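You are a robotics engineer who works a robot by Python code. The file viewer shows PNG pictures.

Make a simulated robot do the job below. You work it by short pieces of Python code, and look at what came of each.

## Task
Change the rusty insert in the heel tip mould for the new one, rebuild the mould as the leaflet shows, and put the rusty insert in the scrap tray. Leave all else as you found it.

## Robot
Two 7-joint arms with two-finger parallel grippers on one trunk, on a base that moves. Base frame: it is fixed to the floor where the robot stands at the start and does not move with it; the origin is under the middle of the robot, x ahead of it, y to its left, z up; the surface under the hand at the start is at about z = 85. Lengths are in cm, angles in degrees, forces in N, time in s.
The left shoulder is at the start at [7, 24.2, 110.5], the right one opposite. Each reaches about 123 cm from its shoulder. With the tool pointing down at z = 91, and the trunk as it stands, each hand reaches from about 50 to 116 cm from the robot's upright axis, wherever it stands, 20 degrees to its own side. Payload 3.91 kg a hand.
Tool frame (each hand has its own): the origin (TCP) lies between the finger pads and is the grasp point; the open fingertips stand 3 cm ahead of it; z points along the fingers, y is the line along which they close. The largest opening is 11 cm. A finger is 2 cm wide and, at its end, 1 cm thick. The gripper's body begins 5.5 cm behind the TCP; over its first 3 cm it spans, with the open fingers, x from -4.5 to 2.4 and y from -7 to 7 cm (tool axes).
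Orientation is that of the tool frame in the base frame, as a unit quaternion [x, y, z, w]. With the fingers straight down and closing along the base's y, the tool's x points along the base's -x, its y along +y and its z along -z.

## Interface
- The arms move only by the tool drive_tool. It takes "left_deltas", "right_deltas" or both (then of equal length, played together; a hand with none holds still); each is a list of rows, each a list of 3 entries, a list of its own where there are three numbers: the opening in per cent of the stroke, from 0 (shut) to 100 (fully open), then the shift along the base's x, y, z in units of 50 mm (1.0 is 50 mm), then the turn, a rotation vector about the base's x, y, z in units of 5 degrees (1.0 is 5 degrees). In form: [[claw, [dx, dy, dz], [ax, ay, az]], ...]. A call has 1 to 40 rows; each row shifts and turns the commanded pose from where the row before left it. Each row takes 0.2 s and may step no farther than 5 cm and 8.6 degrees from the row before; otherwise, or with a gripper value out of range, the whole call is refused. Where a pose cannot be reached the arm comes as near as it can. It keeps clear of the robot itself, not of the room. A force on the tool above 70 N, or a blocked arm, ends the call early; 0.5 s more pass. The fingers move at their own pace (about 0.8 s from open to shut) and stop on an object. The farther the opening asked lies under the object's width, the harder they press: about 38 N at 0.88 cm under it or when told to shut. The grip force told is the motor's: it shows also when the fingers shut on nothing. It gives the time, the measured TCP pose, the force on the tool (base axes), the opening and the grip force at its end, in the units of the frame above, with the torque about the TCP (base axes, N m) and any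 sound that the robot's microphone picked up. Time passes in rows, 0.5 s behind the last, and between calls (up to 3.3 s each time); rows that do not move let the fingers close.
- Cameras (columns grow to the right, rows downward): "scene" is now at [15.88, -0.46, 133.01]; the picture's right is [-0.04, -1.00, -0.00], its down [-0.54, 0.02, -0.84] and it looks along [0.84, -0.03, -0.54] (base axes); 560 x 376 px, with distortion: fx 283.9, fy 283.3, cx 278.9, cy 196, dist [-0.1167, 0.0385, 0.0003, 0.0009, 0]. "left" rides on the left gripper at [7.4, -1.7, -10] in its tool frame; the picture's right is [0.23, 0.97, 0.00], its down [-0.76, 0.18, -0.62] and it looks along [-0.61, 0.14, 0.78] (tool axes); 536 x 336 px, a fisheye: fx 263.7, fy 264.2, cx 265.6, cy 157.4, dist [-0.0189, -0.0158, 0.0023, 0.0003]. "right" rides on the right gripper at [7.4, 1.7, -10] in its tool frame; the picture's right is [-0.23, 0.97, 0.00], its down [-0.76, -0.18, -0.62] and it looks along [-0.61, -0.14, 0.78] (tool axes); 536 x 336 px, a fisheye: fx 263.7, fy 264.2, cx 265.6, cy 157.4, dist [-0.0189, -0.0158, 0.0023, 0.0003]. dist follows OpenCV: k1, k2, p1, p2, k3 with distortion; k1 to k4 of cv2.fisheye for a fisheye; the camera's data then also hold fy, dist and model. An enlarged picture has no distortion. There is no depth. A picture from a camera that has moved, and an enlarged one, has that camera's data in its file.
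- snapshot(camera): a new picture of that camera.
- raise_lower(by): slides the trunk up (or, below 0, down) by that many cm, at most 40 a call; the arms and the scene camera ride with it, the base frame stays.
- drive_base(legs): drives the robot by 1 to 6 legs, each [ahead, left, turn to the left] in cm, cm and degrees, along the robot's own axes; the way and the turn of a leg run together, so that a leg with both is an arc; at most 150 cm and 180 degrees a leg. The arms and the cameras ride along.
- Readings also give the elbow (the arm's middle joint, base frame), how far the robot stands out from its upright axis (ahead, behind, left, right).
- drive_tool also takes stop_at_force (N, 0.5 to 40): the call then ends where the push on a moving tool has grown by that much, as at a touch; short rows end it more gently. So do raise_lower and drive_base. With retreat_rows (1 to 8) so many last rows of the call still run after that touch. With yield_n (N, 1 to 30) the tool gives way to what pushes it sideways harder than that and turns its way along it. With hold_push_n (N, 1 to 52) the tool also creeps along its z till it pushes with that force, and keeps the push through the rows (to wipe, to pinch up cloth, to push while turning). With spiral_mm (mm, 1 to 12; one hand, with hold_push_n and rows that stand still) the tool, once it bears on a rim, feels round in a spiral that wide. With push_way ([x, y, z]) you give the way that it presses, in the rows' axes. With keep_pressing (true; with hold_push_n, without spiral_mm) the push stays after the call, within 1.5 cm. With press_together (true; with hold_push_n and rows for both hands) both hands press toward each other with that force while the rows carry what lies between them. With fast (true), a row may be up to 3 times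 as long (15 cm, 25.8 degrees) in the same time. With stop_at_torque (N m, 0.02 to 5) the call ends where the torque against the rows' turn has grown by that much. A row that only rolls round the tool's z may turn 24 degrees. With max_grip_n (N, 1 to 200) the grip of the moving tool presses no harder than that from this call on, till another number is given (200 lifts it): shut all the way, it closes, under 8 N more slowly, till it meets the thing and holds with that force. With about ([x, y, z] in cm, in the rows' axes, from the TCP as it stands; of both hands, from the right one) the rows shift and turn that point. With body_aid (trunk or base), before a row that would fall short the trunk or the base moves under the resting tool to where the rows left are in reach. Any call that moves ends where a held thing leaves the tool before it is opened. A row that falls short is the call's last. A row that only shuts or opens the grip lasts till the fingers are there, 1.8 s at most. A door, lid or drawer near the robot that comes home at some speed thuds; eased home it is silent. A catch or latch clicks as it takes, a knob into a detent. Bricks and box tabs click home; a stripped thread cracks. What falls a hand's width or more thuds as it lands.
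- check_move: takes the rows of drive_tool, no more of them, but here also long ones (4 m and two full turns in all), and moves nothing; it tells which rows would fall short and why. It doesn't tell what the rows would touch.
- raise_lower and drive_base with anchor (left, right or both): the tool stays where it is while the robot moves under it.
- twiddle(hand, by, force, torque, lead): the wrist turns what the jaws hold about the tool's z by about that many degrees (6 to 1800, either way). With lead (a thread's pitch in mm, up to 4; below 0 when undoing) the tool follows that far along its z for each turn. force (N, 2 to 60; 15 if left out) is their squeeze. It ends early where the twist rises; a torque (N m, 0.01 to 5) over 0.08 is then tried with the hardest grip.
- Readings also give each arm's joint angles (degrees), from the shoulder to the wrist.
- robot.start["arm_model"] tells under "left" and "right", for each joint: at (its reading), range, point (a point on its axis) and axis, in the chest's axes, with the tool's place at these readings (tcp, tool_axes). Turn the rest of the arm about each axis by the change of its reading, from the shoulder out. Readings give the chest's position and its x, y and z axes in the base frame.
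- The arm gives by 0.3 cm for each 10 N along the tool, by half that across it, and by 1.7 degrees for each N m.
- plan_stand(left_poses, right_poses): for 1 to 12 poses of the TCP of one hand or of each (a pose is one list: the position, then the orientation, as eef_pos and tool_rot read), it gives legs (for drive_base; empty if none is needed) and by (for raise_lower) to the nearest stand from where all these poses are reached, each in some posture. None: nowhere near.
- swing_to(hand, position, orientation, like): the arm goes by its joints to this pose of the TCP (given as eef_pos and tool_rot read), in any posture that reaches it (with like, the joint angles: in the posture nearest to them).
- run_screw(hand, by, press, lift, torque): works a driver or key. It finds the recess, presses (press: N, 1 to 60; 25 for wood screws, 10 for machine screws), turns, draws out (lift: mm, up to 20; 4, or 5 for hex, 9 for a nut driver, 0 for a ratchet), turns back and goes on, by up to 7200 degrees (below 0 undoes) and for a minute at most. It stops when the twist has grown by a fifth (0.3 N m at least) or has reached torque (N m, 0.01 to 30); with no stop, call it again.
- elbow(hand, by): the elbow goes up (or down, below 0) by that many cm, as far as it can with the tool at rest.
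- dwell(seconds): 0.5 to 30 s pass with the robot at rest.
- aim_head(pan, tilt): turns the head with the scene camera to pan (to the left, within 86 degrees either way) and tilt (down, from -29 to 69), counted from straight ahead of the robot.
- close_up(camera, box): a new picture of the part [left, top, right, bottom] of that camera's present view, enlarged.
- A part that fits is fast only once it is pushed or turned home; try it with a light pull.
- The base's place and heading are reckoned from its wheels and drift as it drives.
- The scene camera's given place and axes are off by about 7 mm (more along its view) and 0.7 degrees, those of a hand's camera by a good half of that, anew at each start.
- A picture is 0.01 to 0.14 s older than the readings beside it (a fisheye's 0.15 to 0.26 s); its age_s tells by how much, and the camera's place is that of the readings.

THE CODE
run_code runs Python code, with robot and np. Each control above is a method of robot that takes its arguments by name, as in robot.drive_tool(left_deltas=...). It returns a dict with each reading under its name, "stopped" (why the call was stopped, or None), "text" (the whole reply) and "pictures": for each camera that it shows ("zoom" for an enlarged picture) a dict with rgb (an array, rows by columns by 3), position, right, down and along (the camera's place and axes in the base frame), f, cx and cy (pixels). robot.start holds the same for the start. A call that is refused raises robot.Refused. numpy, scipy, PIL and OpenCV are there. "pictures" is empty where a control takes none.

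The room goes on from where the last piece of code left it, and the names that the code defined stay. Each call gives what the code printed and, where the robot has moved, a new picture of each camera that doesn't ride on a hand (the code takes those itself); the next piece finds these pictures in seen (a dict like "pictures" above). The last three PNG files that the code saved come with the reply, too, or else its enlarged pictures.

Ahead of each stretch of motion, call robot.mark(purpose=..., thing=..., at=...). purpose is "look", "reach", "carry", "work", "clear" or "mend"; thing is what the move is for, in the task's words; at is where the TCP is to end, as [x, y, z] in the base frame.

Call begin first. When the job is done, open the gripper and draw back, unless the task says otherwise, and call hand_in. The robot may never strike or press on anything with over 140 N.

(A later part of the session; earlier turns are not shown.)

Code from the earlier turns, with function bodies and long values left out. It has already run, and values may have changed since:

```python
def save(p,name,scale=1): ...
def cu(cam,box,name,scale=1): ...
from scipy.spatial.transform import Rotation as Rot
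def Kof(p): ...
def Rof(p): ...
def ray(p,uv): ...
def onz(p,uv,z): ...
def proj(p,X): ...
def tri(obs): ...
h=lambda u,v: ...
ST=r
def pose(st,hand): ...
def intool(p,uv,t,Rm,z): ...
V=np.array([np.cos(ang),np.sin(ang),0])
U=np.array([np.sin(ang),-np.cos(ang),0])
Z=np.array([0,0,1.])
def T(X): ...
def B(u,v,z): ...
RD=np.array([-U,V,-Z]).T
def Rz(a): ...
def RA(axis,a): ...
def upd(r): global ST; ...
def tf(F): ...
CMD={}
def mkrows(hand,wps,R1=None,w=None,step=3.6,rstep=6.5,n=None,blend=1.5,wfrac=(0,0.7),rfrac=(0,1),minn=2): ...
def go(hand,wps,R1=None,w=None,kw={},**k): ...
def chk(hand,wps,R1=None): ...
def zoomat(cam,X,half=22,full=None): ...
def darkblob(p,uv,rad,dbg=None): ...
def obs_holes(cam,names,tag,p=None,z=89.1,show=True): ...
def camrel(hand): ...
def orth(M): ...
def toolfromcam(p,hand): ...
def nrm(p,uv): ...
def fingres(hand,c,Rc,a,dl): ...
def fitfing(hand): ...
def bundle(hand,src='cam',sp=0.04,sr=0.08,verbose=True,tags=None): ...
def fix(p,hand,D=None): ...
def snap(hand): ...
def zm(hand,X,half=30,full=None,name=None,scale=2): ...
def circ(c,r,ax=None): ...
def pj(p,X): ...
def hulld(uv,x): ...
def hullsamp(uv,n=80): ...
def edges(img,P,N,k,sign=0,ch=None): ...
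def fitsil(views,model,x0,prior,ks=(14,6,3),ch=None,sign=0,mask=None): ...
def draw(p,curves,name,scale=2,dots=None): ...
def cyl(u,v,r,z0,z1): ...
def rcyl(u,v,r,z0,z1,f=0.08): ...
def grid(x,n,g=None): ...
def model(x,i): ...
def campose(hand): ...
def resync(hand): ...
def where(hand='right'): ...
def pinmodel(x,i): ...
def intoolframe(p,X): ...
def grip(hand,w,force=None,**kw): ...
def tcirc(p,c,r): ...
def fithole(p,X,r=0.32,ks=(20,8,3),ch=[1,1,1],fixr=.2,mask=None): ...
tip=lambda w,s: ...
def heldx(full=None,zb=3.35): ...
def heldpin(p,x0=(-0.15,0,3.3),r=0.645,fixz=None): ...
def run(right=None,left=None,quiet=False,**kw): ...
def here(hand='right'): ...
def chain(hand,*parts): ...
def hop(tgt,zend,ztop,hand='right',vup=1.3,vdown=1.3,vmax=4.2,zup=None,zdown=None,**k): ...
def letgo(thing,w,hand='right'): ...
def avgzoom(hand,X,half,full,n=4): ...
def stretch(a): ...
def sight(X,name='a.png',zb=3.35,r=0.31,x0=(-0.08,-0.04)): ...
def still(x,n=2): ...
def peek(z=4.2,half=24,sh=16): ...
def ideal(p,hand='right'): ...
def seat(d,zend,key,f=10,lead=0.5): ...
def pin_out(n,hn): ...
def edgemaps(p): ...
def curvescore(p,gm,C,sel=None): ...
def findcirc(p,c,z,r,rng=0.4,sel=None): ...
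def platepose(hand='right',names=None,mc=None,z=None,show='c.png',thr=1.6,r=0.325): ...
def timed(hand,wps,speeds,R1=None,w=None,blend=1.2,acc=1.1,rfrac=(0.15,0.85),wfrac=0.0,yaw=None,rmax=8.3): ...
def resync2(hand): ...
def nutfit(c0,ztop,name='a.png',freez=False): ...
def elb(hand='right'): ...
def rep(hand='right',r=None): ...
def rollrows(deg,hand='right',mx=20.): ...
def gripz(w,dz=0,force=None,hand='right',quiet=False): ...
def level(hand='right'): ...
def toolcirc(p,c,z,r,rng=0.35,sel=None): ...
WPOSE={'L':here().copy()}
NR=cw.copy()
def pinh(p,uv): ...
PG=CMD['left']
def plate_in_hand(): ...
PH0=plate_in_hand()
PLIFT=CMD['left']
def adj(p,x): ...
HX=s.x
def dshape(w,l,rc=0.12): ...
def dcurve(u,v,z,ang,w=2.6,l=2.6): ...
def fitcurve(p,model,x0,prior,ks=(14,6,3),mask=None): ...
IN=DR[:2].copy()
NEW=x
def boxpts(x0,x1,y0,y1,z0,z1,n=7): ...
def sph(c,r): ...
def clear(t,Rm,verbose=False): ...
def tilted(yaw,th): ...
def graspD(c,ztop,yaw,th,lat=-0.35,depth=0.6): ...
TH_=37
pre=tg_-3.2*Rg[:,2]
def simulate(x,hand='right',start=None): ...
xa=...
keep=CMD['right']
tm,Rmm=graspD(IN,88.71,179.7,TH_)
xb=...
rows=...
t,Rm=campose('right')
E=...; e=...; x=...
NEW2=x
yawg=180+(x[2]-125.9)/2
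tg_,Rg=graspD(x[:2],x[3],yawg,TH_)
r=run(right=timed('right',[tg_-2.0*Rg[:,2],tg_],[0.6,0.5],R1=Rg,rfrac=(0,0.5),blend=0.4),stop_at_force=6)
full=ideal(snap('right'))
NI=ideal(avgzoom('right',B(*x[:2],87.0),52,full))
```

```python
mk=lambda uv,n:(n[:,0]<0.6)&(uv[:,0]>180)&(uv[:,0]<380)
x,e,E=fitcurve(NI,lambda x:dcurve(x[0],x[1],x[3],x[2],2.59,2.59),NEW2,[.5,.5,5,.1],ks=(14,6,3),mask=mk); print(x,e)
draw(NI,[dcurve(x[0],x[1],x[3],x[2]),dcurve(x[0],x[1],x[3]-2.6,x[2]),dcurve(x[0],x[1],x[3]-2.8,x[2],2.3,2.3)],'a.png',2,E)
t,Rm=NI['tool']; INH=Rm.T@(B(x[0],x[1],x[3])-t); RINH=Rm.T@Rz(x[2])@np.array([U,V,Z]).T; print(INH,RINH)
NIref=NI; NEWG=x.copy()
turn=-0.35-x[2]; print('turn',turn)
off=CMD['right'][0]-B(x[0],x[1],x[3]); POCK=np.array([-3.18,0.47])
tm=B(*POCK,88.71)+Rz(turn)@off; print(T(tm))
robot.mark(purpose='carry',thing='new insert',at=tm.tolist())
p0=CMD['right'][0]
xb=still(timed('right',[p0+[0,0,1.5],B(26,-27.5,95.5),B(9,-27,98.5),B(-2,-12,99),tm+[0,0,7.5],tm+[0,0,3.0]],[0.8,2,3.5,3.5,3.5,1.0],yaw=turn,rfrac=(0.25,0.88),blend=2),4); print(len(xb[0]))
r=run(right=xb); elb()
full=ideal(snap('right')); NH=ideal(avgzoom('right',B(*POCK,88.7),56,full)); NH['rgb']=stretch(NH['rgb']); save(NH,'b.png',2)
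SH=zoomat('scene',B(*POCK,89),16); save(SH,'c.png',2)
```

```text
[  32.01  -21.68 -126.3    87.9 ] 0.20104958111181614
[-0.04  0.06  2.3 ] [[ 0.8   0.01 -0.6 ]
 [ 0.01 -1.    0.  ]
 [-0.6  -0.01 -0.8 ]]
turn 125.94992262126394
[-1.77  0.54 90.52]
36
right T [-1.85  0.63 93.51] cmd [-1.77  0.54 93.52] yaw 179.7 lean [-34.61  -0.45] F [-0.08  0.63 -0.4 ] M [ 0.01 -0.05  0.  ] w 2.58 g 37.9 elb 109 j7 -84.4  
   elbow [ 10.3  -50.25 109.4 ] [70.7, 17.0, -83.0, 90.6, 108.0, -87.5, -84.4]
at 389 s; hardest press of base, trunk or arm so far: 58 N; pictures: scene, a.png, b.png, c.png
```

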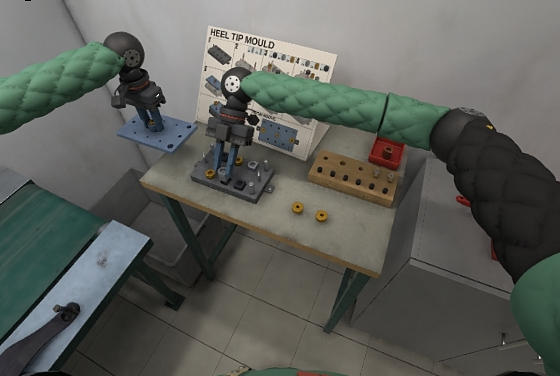

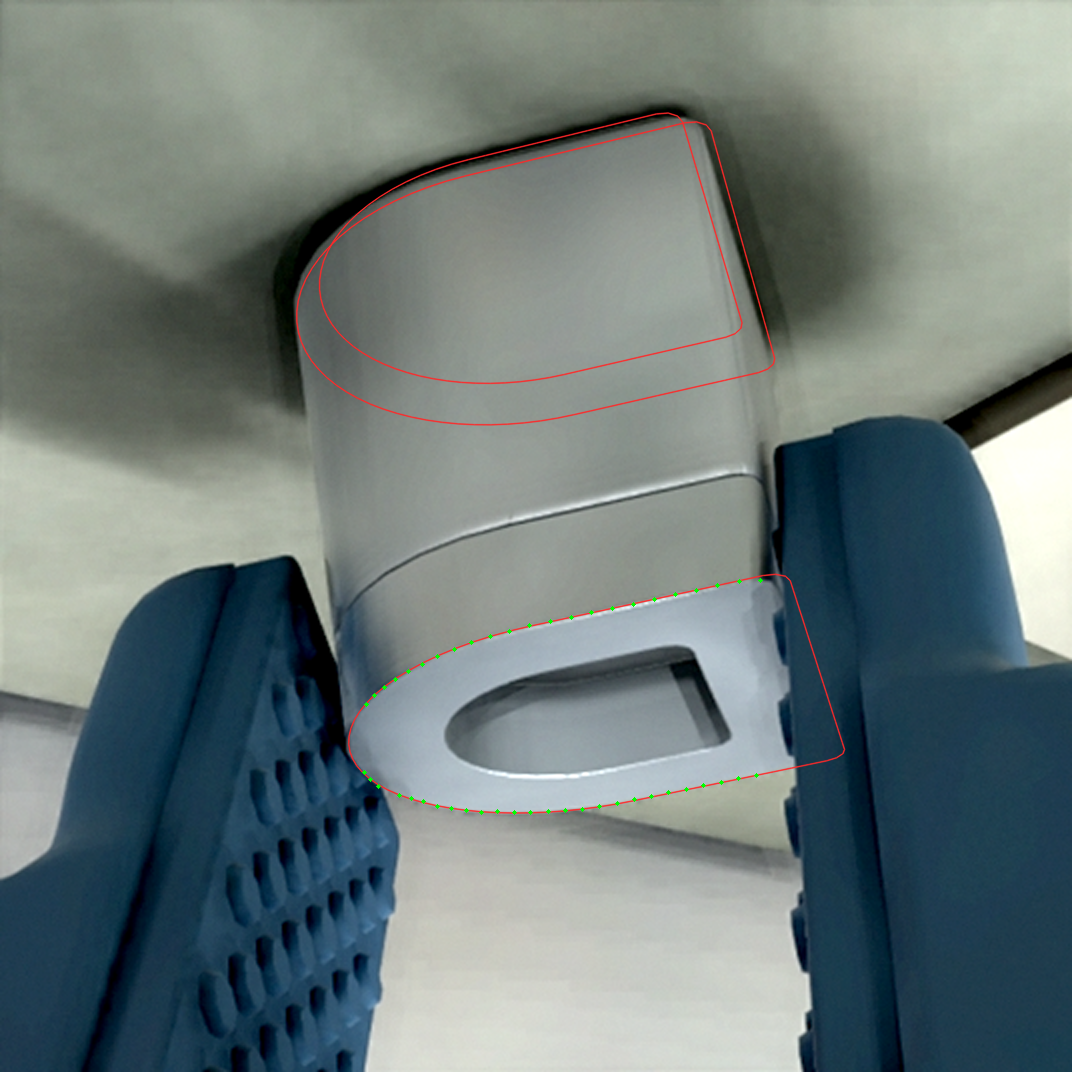

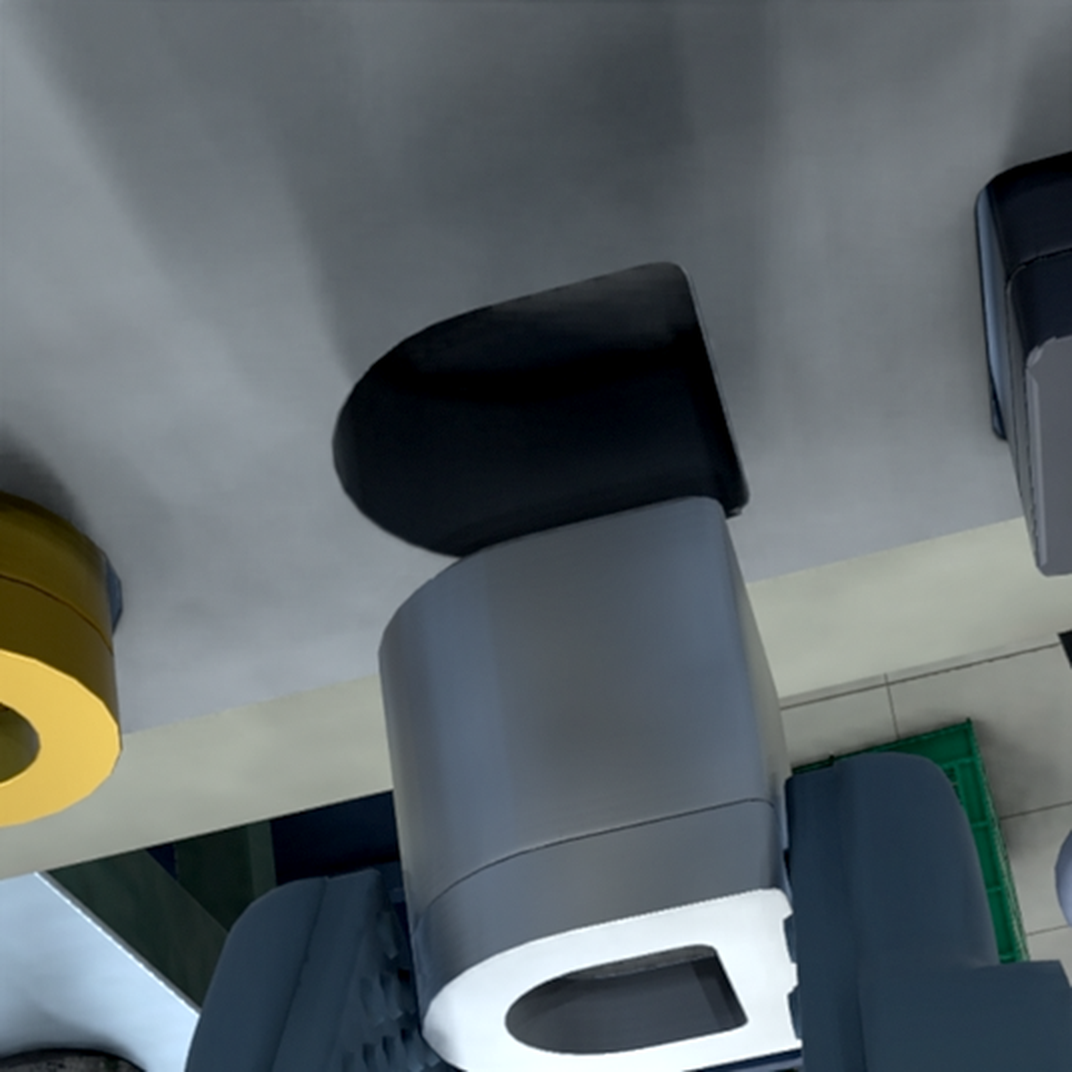

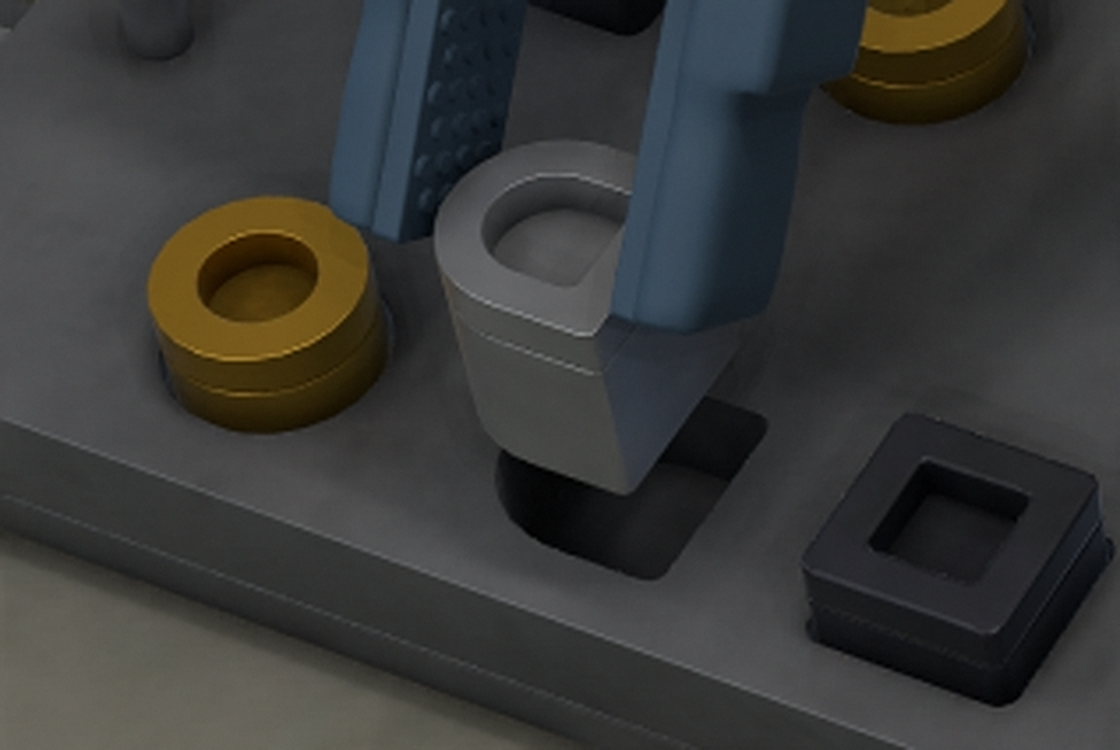

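```python
NT=ideal(avgzoom('right',B(*POCK,90.6),52,full)); NT['rgb']=stretch(NT['rgb'])
t,Rm=NT['tool']; ctop=T(t+Rm@INH); Ri=Rm@RINH; print('insert top by hand pose',ctop,'axis',np.degrees(tf(Ri[:,2]))[:2],'yaw',np.degrees(np.arctan2(Ri[:,0]@V,Ri[:,0]@U)))
cl=pj(NT,dcurve(*ctop,0)); x0,x1=cl[:,0].min(),cl[:,0].max()
xi,e,E=fitcurve(NT,lambda x:dcurve(x[0],x[1],ctop[2],x[2],2.59,2.59),[*ctop[:2],-.35],[.5,.5,5],ks=(10,5,3),mask=lambda uv,n:(n[:,0]<0.6)&(uv[:,0]>x0+8)&(uv[:,0]<x1-35)); print('insert',xi,e)
draw(NT,[dcurve(xi[0],xi[1],ctop[2],xi[2]),dcurve(xi[0],xi[1],ctop[2]-2.6,xi[2]),dcurve(xi[0],xi[1],ctop[2]-2.8,xi[2],2.3,2.3)],'a.png',2,E)
mkp=lambda uv,n:(uv[:,1]<245)|(uv[:,0]<215)
for zz in (87.4,87.5,87.6):
    xp,e,E=fitcurve(NH,lambda x:dcurve(x[0],x[1],zz,x[2],x[3],x[3]),[*POCK,-.35,2.75],[.5,.5,5,.2],ks=(20,10,5,3),mask=mkp); print('pocket',zz,xp,e)
xp,e,E=fitcurve(NH,lambda x:dcurve(x[0],x[1],87.5,x[2],x[3],x[3]),[*POCK,-.35,2.75],[.5,.5,5,.2],ks=(20,10,5,3),mask=mkp)
draw(NH,[dcurve(xp[0],xp[1],87.5,xp[2],xp[3],xp[3])],'b.png',1,E)
SHa=adj(SH,HX); SHa['rgb']=stretch(np.mean([zoomat('scene',B(*POCK,89),16)['rgb'] for i in range(3)],0))
sp,e,E1=fitcurve(SHa,lambda x:dcurve(x[0],x[1],87.5,-.35,2.75,2.75),POCK,[.5,.5],ks=(14,7,3),mask=lambda uv,n:(uv[:,1]>250)|(uv[:,0]>355)); print('head pocket',sp,e)
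si,e,E2=fitcurve(SHa,lambda x:dcurve(x[0],x[1],ctop[2],-.35,2.59,2.59),sp,[.5,.5],ks=(14,7,3),mask=lambda uv,n:(uv[:,0]<300)); print('head insert',si,e)
draw(SHa,[dcurve(*sp,87.5,-.35,2.75,2.75),dcurve(*si,ctop[2],-.35),dcurve(*si,ctop[2]-2.6,-.35)],'c.png',2,np.vstack([E1,E2]))
print('shift hand',xp[:2]-xi[:2],'head',sp-si)
```

```text
insert top by hand pose [-3.19  0.47 91.71] axis [0.17 0.22] yaw -0.5705178144450634
insert [-3.15  0.47 -1.48] 0.22177220102712686
pocket 87.4 [-3.15  0.52  0.27  2.72] 0.24048013626372017
pocket 87.5 [-3.02  0.5   0.28  2.7 ] 0.23291939684282625
pocket 87.6 [-2.89  0.48  0.24  2.67] 0.2555385648030222
head pocket [-3.35  0.49] 0.2640848562400461
head insert [-3.43  0.51] 0.23278600469225802
shift hand [0.13 0.03] head [ 0.08 -0.02]
at 389 s; hardest press of base, trunk or arm so far: 58 N; pictures: a.png, b.png, c.png
```

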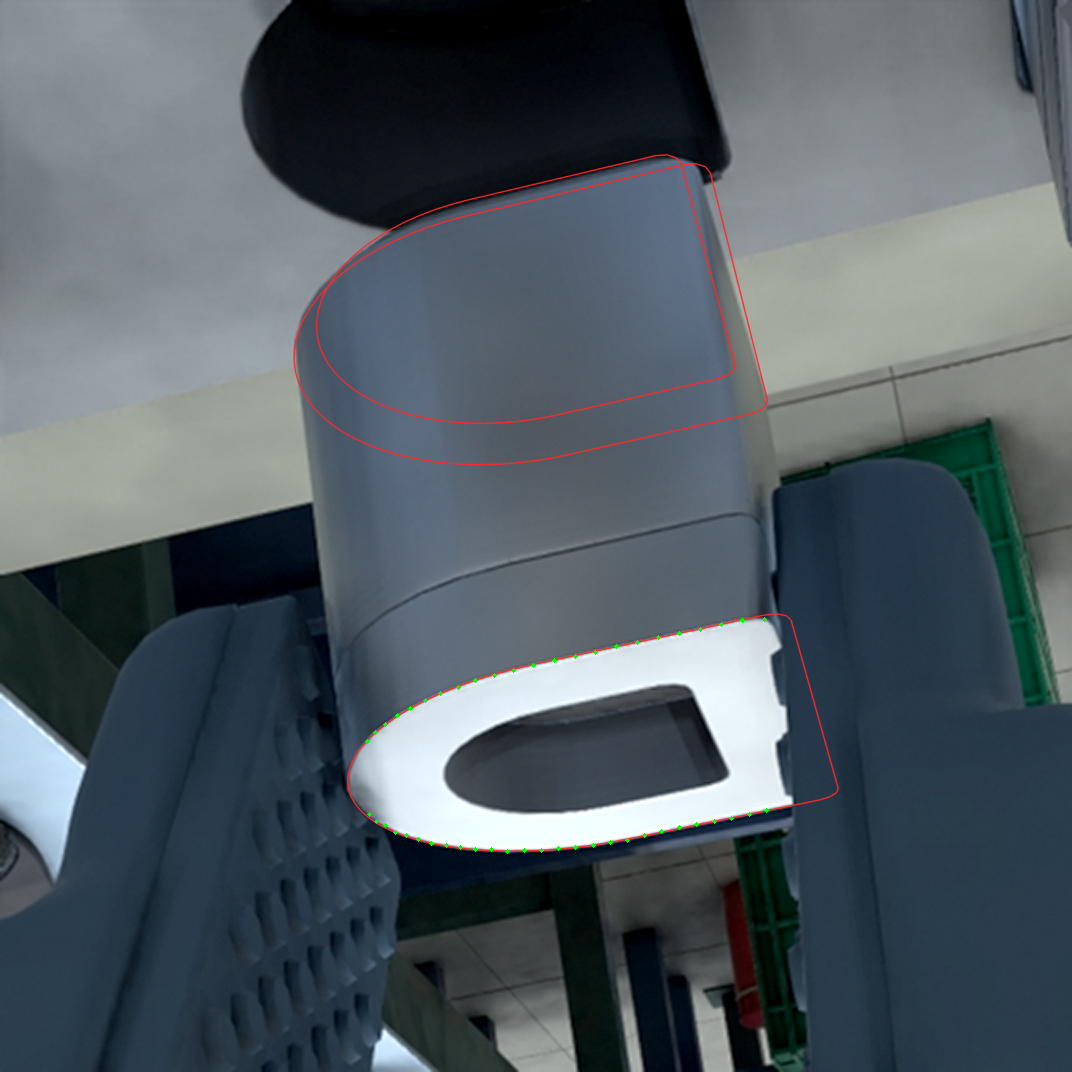

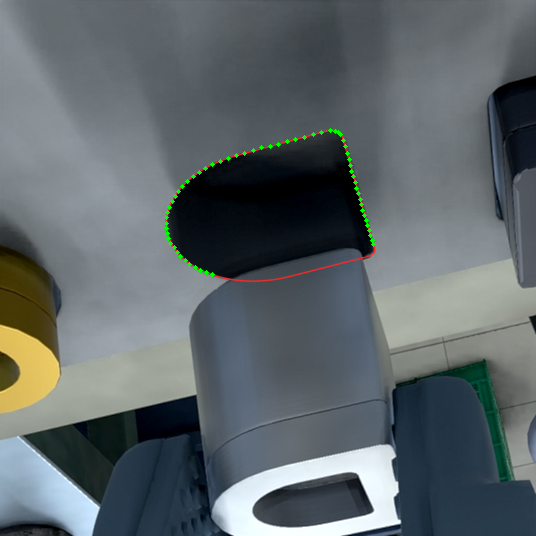

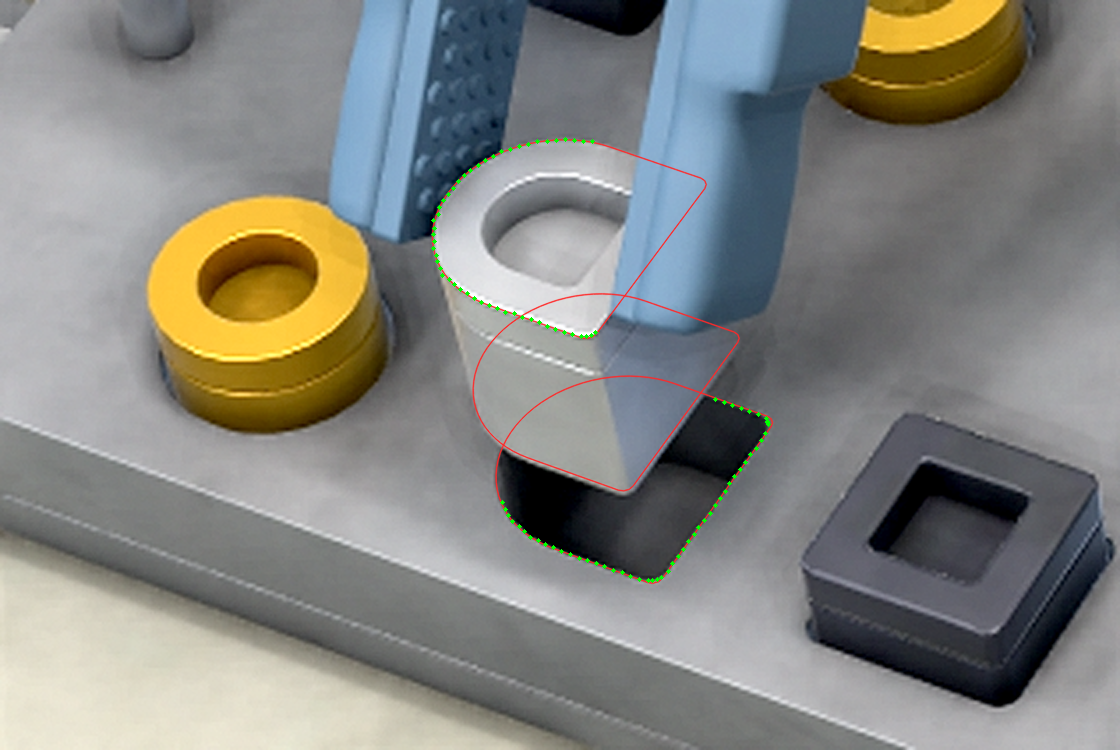

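```python
c=here(); tgx=c[:2]+[0.1,0.01]
r=run(right=timed('right',[B(*tgx,c[2]-0.6),B(*tgx,c[2]-2.9)],[0.35,0.4],yaw=0.6,rfrac=(0,0.3),blend=0.2),stop_at_force=10)
print(c[2]-here()[2])
save(zoomat('scene',B(*POCK,88.5),16),'a.png',2)
full=ideal(snap('right')); p=ideal(avgzoom('right',B(*POCK,88.0),56,full)); p['rgb']=stretch(p['rgb']); save(p,'b.png',2)
```

```text
right T [-1.65  0.64 90.59] cmd [-1.67  0.55 90.62] yaw -179.9 lean [-34.64  -0.84] F [ 0.28  0.15 -1.6 ] M [ 0.   -0.01  0.05] w 2.58 g 38.5 elb 108 j7 -86.4  
2.9000000000000057
at 391 s; hardest press of base, trunk or arm so far: 58 N; pictures: scene, a.png, b.png
```

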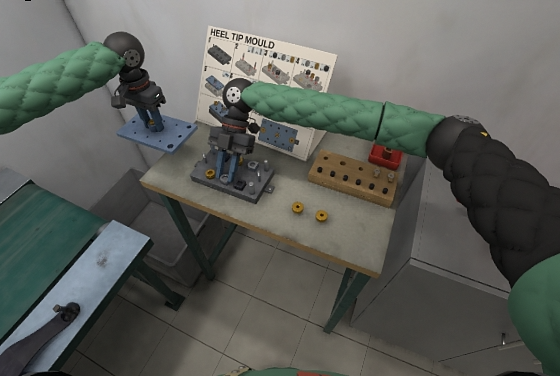

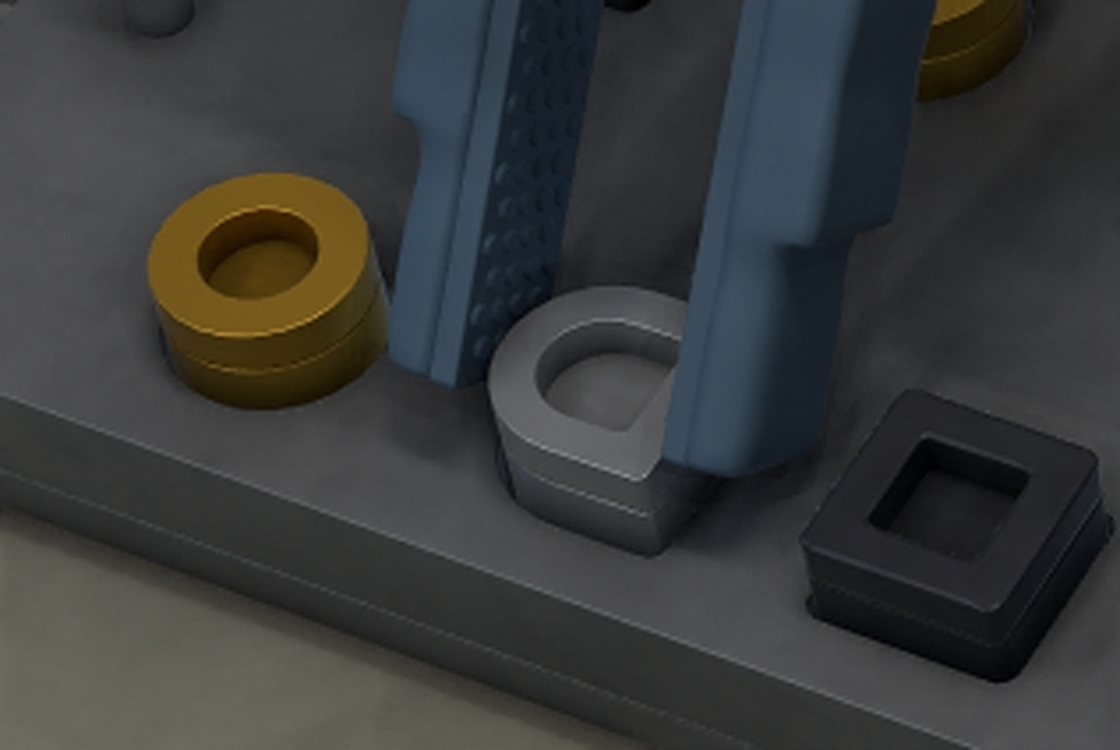

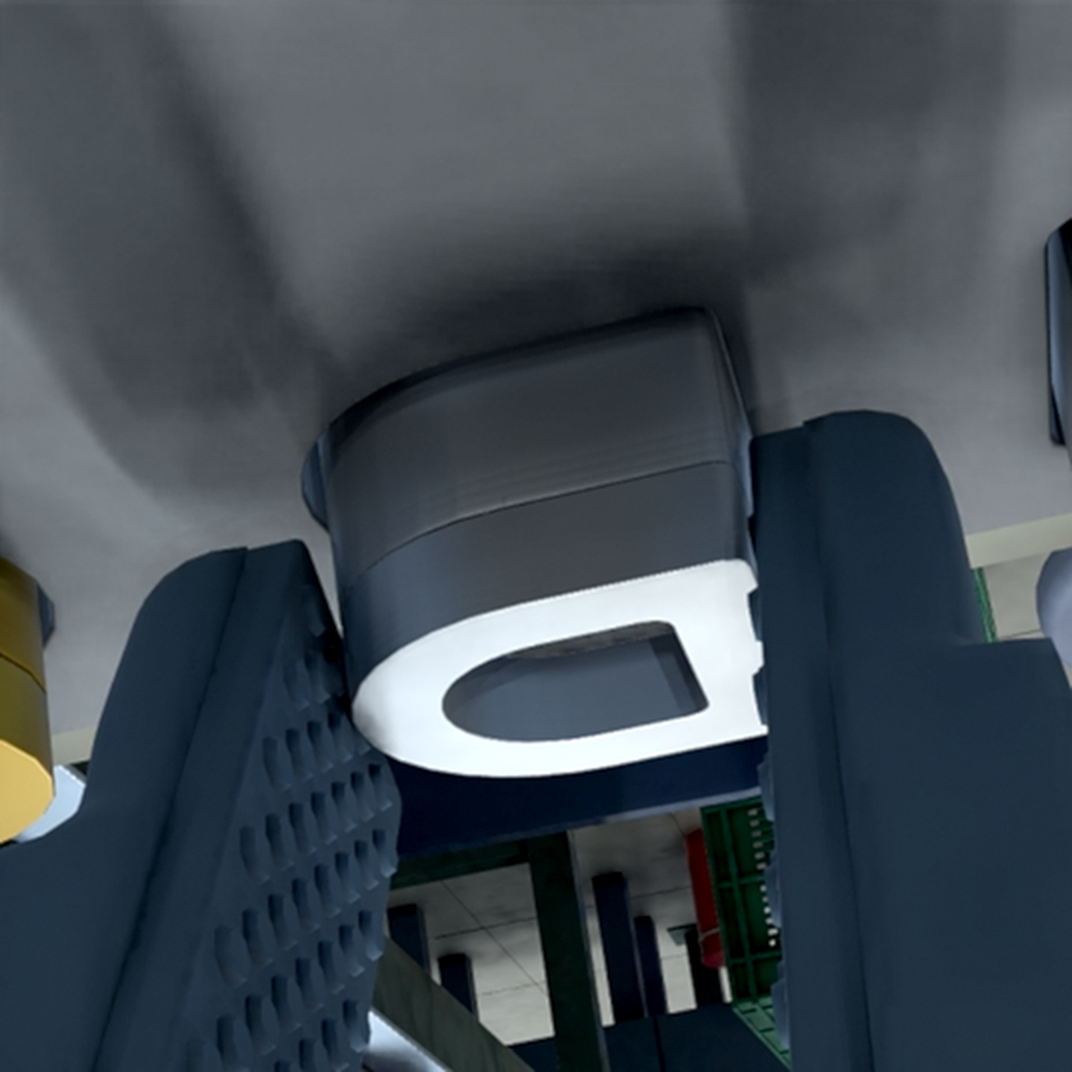

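```python
letgo('new insert',3.35)
def withrot(x,Rf,R0_,f0,f1,hand='right'):
    """give the rows of x the turns of the orientation path Rf(0..1), between the shares f0 and f1 of the rows"""
    n=len(x[0]); s=np.clip((np.arange(n+1)/n-f0)/(f1-f0),0,1); a=0.15
    s=np.where(s<a,s**2/(2*a),np.where(s>1-a,(1-a)-(1-s)**2/(2*a),s-a/2))/(1-a)
    Rs=[Rf(q) for q in s]; rows=[]
    for i,(c,d,_) in enumerate(x[0]):
        rv=Rot.from_matrix(Rs[i+1]@Rs[i].T).as_rotvec(degrees=True); rows.append([c,d,(rv/5).tolist()])
    print('rows',n,'max turn',max(np.linalg.norm(q[2])*5 for q in rows))
    return rows,(x[1][0],Rs[-1]@Rs[0].T@R0_),x[2]
c=here(); y0=yawg+turn+0.6
x=timed('right',[B(*c[:2],95.5),B(-1.5,-4,98.5),B(3,-24,99),B(14.8,-36.5,97.5),B(14.8,-36.5,96)],[1.0,1.7,1.7,1.7,1.0],blend=2.5,w=2.5,wfrac=0.2)
x=withrot(x,lambda s:tilted(y0*(1-s),TH_*(1-min(1,s*1.4))),CMD['right'][1],0.12,0.98)
print(min(clear(t,Rm)[1] for t,Rm in simulate(x)),min(clear(t,Rm)[0] for t,Rm in simulate(x)),Rot.from_matrix(x[1][1]@RD.T).as_rotvec(degrees=True))
robot.mark(purpose='reach',thing='right washer',at=B(14.8,-36.5,91.8).tolist())
r=run(right=x); elb(); where()
Sb2=zoomat('scene',B(0,0,88),48); save(Sb2,'a.png',2)
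save(zoomat('scene',B(-3,0,88),18),'b.png',2)
```

```text
right T [-1.62  0.62 90.64] cmd [-1.67  0.55 90.62] yaw -179.7 lean [-34.7  -0.4] F [ 0.08 -0.49 -0.9 ] M [-0.01 -0.01 -0.01] w 3.36 g 0.0 elb 108 j7 -86.7  
rows 33 max turn 7.7901132218288085
6.1 17.5 [ 0.  0. -0.]
right T [ 14.65 -36.44  96.04] cmd [ 14.8 -36.5  96. ] yaw -0.2 lean [0.02 0.26] F [ 0.5  -0.06 -1.  ] M [ 0.01  0.02 -0.04] w 2.53 g 0.0 elb 119 j7 85.5  
   elbow [  5.98 -86.26 119.  ] [76.1, 57.5, -85.9, 119.0, 79.4, -86.6, 85.5]
  cam [ 14.82 -36.49  96.  ] [ 0.08  0.1  -0.18] cam-cmd [ 0.02  0.01 -0.  ] eef-cam [-0.17  0.05  0.04]
at 398 s; hardest press of base, trunk or arm so far: 58 N; pictures: scene, a.png, b.png
```

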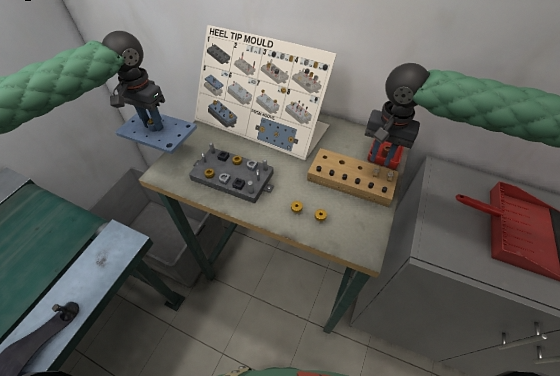

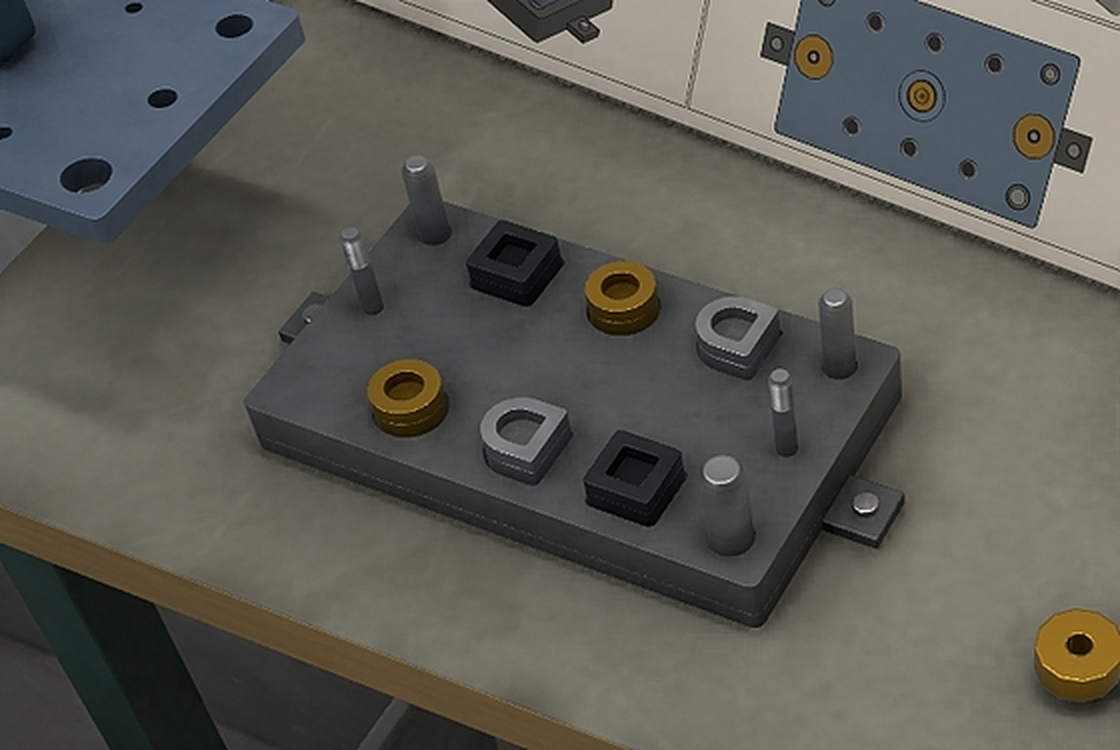

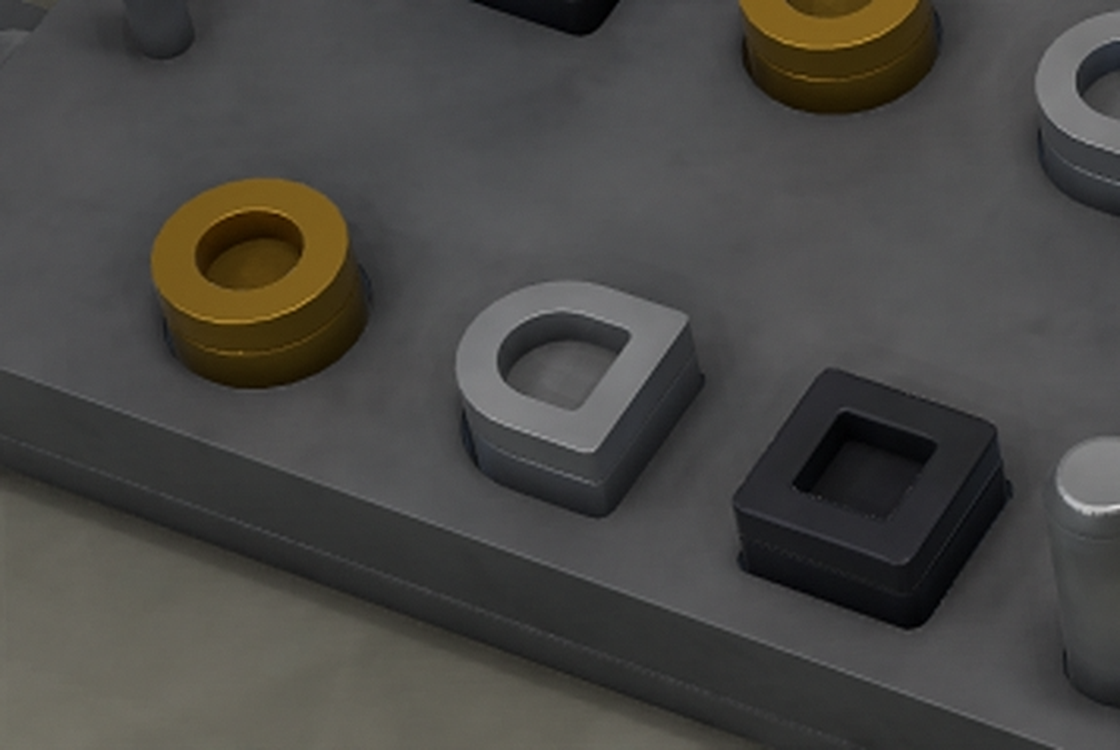

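```python
print((plate_in_hand()-PH0).ravel())
robot.mark(purpose='carry',thing='top plate',at=PG[0].tolist())
run(left=still(timed('left',[B(0.16,3,98.3),PLIFT[0],PLIFT[0]-[0,0,1.0]],[2.6,1.5,0.7],acc=0.6),2)); where('left')
r=run(left=timed('left',[PG[0]-[0,0,0.25]],[0.35]),stop_at_force=10); where('left')
upd(robot.dwell(seconds=0.5)); rep('left'); print(ST.get('left_mean force'))
save(zoomat('scene',B(0,0,90),50),'a.png',2)
```

```text
[0. 0. 0. 0. 0. 0.]
left T [ 0.31  0.55 96.38] cmd [ 0.16  0.55 96.3 ] yaw 0.0 lean [0. 0.] F [ 0.36 -0.35 -8.8 ] M [-0.04  0.01  0.  ] w 3.35 g 38.5 elb 113 j7 45.5  
  cam [ 0.12  0.53 96.4 ] [0.06 0.08 0.05] cam-cmd [-0.04 -0.02  0.1 ] eef-cam [ 0.19  0.02 -0.02]
left T [ 0.25  0.56 93.17] cmd [ 0.16  0.55 92.85] yaw 0.0 lean [0. 0.] F [ 0.86 -0.41 -3.2 ] M [-0.08  0.09  0.03] w 3.35 g 38.3 elb 112 j7 44.9  
  cam [ 0.03  0.62 93.08] [-0.06  0.02  0.09] cam-cmd [-0.13  0.07  0.23] eef-cam [ 0.22 -0.05  0.09]
left T [ 0.24  0.57 93.17] cmd [ 0.16  0.55 92.85] yaw 0.0 lean [0. 0.] F [ 0.59 -1.26 -2.6 ] M [ 0.14 -0.1   0.05] w 3.35 g 37.5 elb 112 j7 44.9  
[-0.56, -0.1, -2.53]
at 406 s; hardest press of base, trunk or arm so far: 58 N; pictures: scene, a.png
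```

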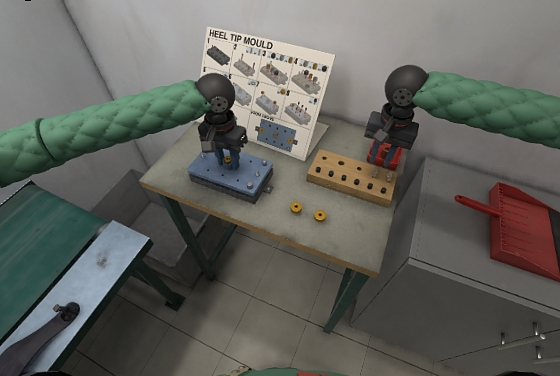

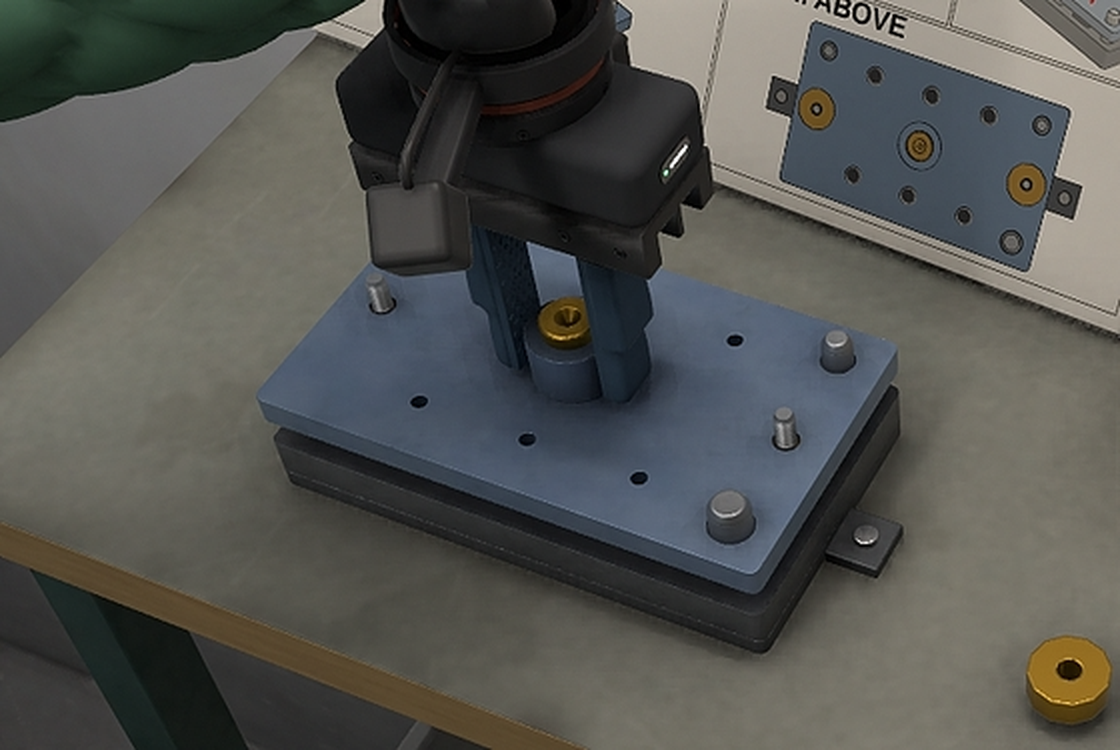

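```python
letgo('top plate',4.6,'left')
def sightwasher(c0,z,name='a.png'):
    full=ideal(snap('right')); p=ideal(zm('right',B(*c0,z),28,full))
    x,e,E=fitcurve(p,lambda x:circ(B(x[0],x[1],z),0.8),c0,[.4,.4],ks=(22,8,3),mask=lambda uv,n:n[:,1]>-0.6)
    draw(p,[circ(B(*x,z),.8)],name,1,E); print('  washer',x,round(e,2)); return x
cw=sightwasher(WPOSE['R'][:2],89.37)
robot.mark(purpose='clear',thing='top plate',at=B(0,31,103).tolist())
run(left=timed('left',[B(0.16,0.55,97.2),B(0,5,100),B(0,31,103)],[1.3,3,4.2],blend=2))
robot.mark(purpose='reach',thing='right washer',at=B(*cw,91.9).tolist())
run(right=timed('right',[B(*cw,94.8),B(*cw,91.9)],[0.9,0.9],blend=0.3))
gripz(0,force=15)
robot.mark(purpose='carry',thing='right washer',at=B(*NR,93).tolist())
run(right=still(hop(NR,95.6,97.0,zup=94,zdown=96.2,vup=0.9,vdown=0.8,vmax=4.0),4)); where()
pp=platepose()
p=peek(3.8,34,12)
```

```text
left T [ 0.28  0.59 93.16] cmd [ 0.16  0.55 92.85] yaw 0.0 lean [-0.15  0.06] F [-0.48 -0.51 -0.1 ] M [-0.02 -0.01 -0.01] w 4.54 g 0.0 elb 112 j7 44.9  
  washer [ 14.92 -36.43] 0.24
left T [  0.09  31.2  103.02] cmd [ -0.  31. 103.] yaw 0.0 lean [-0.11 -0.04] F [-0.23  0.91 -0.7 ] M [-0.06 -0.01  0.02] w 4.54 g 0.1 elb 119 j7 12.9  
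right T [ 14.85 -36.35  91.86] cmd [ 14.92 -36.43  91.9 ] yaw -0.1 lean [-0.15  0.06] F [-0.01  0.28  1.1 ] M [0.02 0.02 0.  ] w 2.53 g 0.0 elb 118 j7 85.0  
right T [ 14.81 -36.33  91.87] cmd [ 14.92 -36.43  91.9 ] yaw -0.1 lean [0.21 0.09] F [-0.41 -0.86  1.4 ] M [ 0.01 -0.03 -0.02] w 1.43 g 14.7 elb 118 j7 85.2  
right T [ 0.34 -8.24 95.64] cmd [ 0.43 -8.2  95.6 ] yaw -0.1 lean [0.21 0.09] F [-0.07 -0.21  0.3 ] M [-0.01  0.02 -0.03] w 1.43 g 14.6 elb 115 j7 109.7  
  cam [ 0.31 -8.23 95.55] [ 0.22 -0.27 -0.14] cam-cmd [-0.12 -0.03 -0.05] eef-cam [ 0.03 -0.01  0.09]
  plate [ 0.56  0.65 89.86 -0.28] ['pFR', 'pFM', 'pFL', 'pBR', 'pBM', 'pBL'] res [0.56 0.36 0.34 0.58 0.34 0.8 ]
at 418 s; hardest press of base, trunk or arm so far: 58 N; pictures: scene, c.png, a.png, b.png
```

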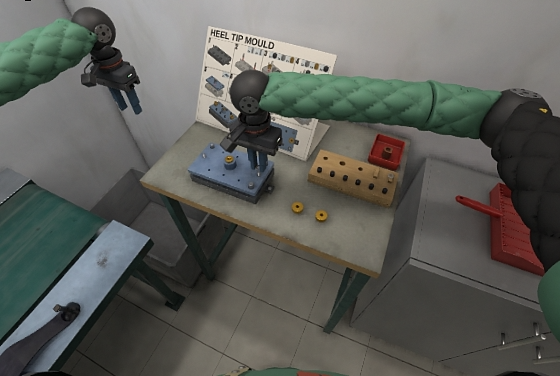

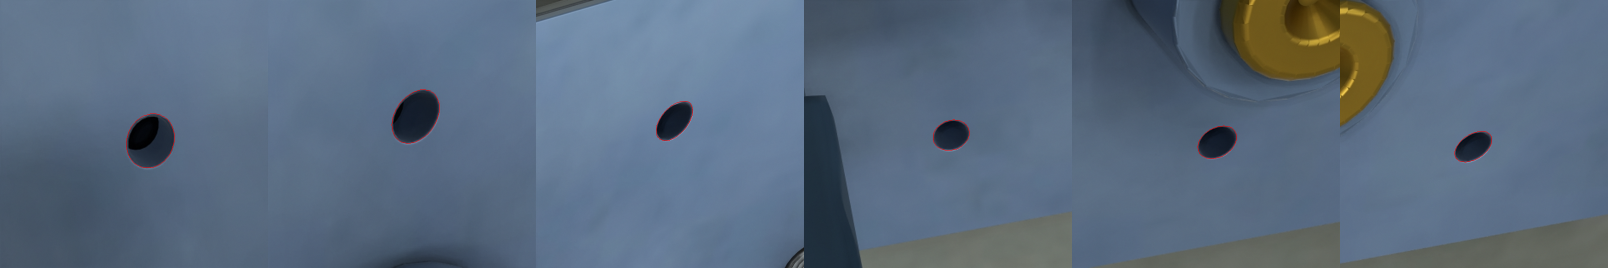

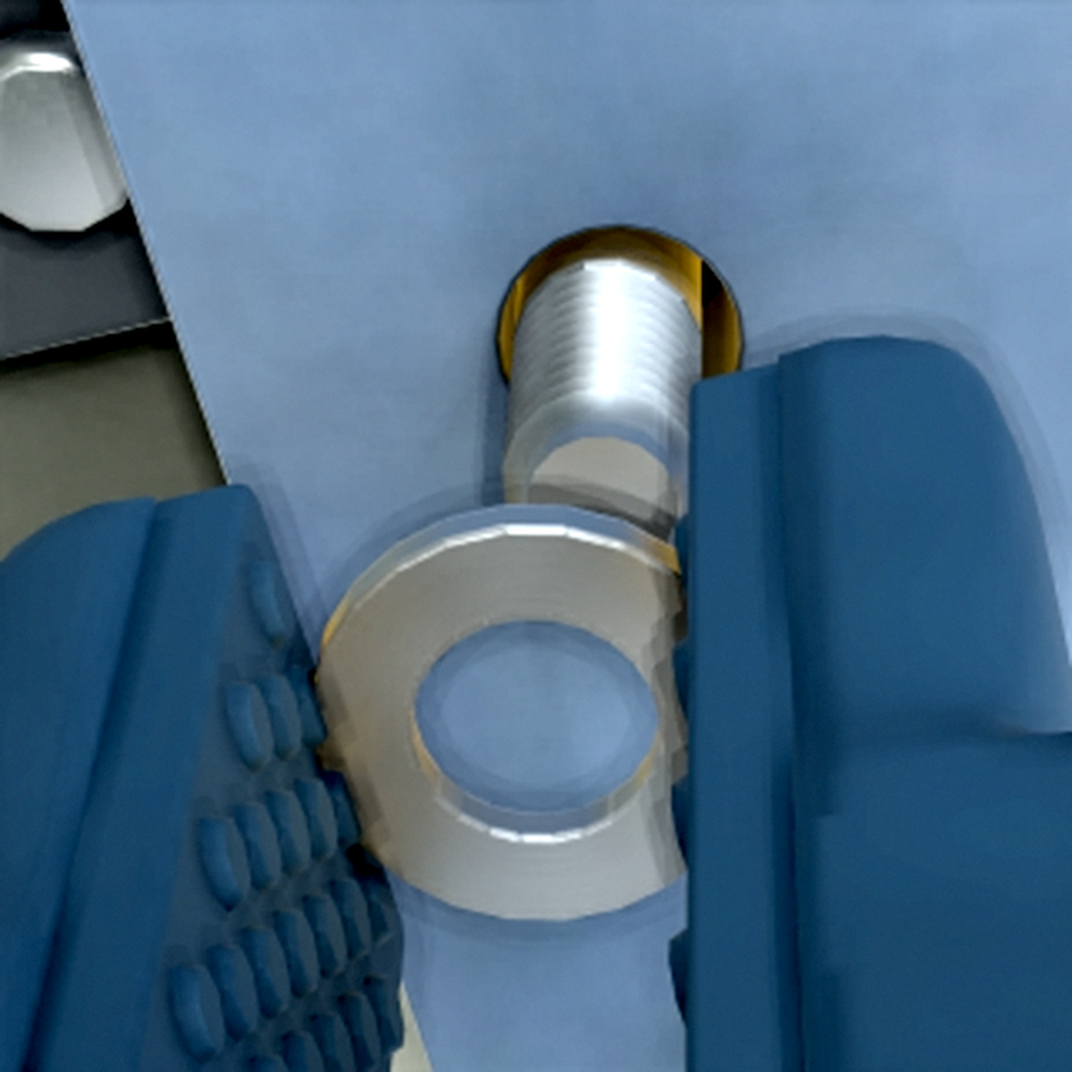

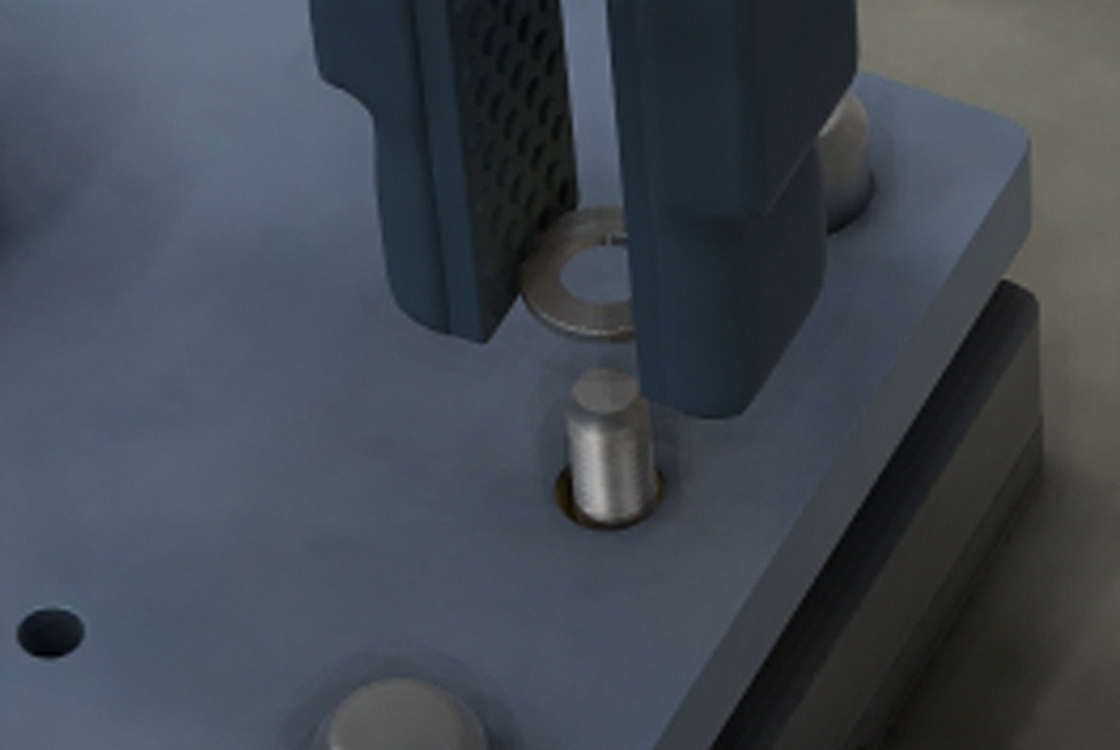

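```python
def sightstud(c0,zp,zw=2.53,name='a.png'):
    full=ideal(snap('right')); t,Rm=full['tool']; p=ideal(avgzoom('right',t+Rm@[0,0,3.8],34,full)); p['rgb']=stretch(p['rgb'])
    w,e,E=fitcurve(p,lambda x:tcirc(p,(x[0],x[1],zw),x[2]),[-0.03,-0.03,0.44],[.4,.4,.05],ks=(16,6,3),mask=lambda uv,n:n[:,1]<0.1)
    w2,e2,E2=fitcurve(p,lambda x:tcirc(p,(x[0],x[1],zw),0.8),w[:2],[.4,.4],ks=(10,5,3),mask=lambda uv,n:(n[:,1]>0.75))
    s,q=findcirc(p,c0,zp+1.5,0.3,rng=0.25,sel=lambda uv,n:n[:,1]<-0.25)
    wc=T(t+Rm@[w[0],w[1],zw]); draw(p,[tcirc(p,(w[0],w[1],zw),w[2]),tcirc(p,(w[0],w[1],zw),.8),circ(B(*s,zp+1.5),.3),circ(B(*s,zp),.4)],name,1,E)
    print('  washer',w,w2,round(e,2),'stud',s,round(q,1),'grid',np.array(c0),'shift',s-wc[:2]); return s,s-wc[:2]
ZP=pp[2]; MC=pp[:2].copy()
s,d=sightstud(grid([pp[0],pp[1],pp[3]],None,(0,-8.6)),ZP)
```

```text
washer [ 0.03 -0.    0.43] [0.03 0.  ] 0.14 stud [ 0.77 -8.06] 2.3 grid [ 0.52 -7.95] shift [0.36 0.13]
at 418 s; hardest press of base, trunk or arm so far: 58 N; pictures: a.png
```

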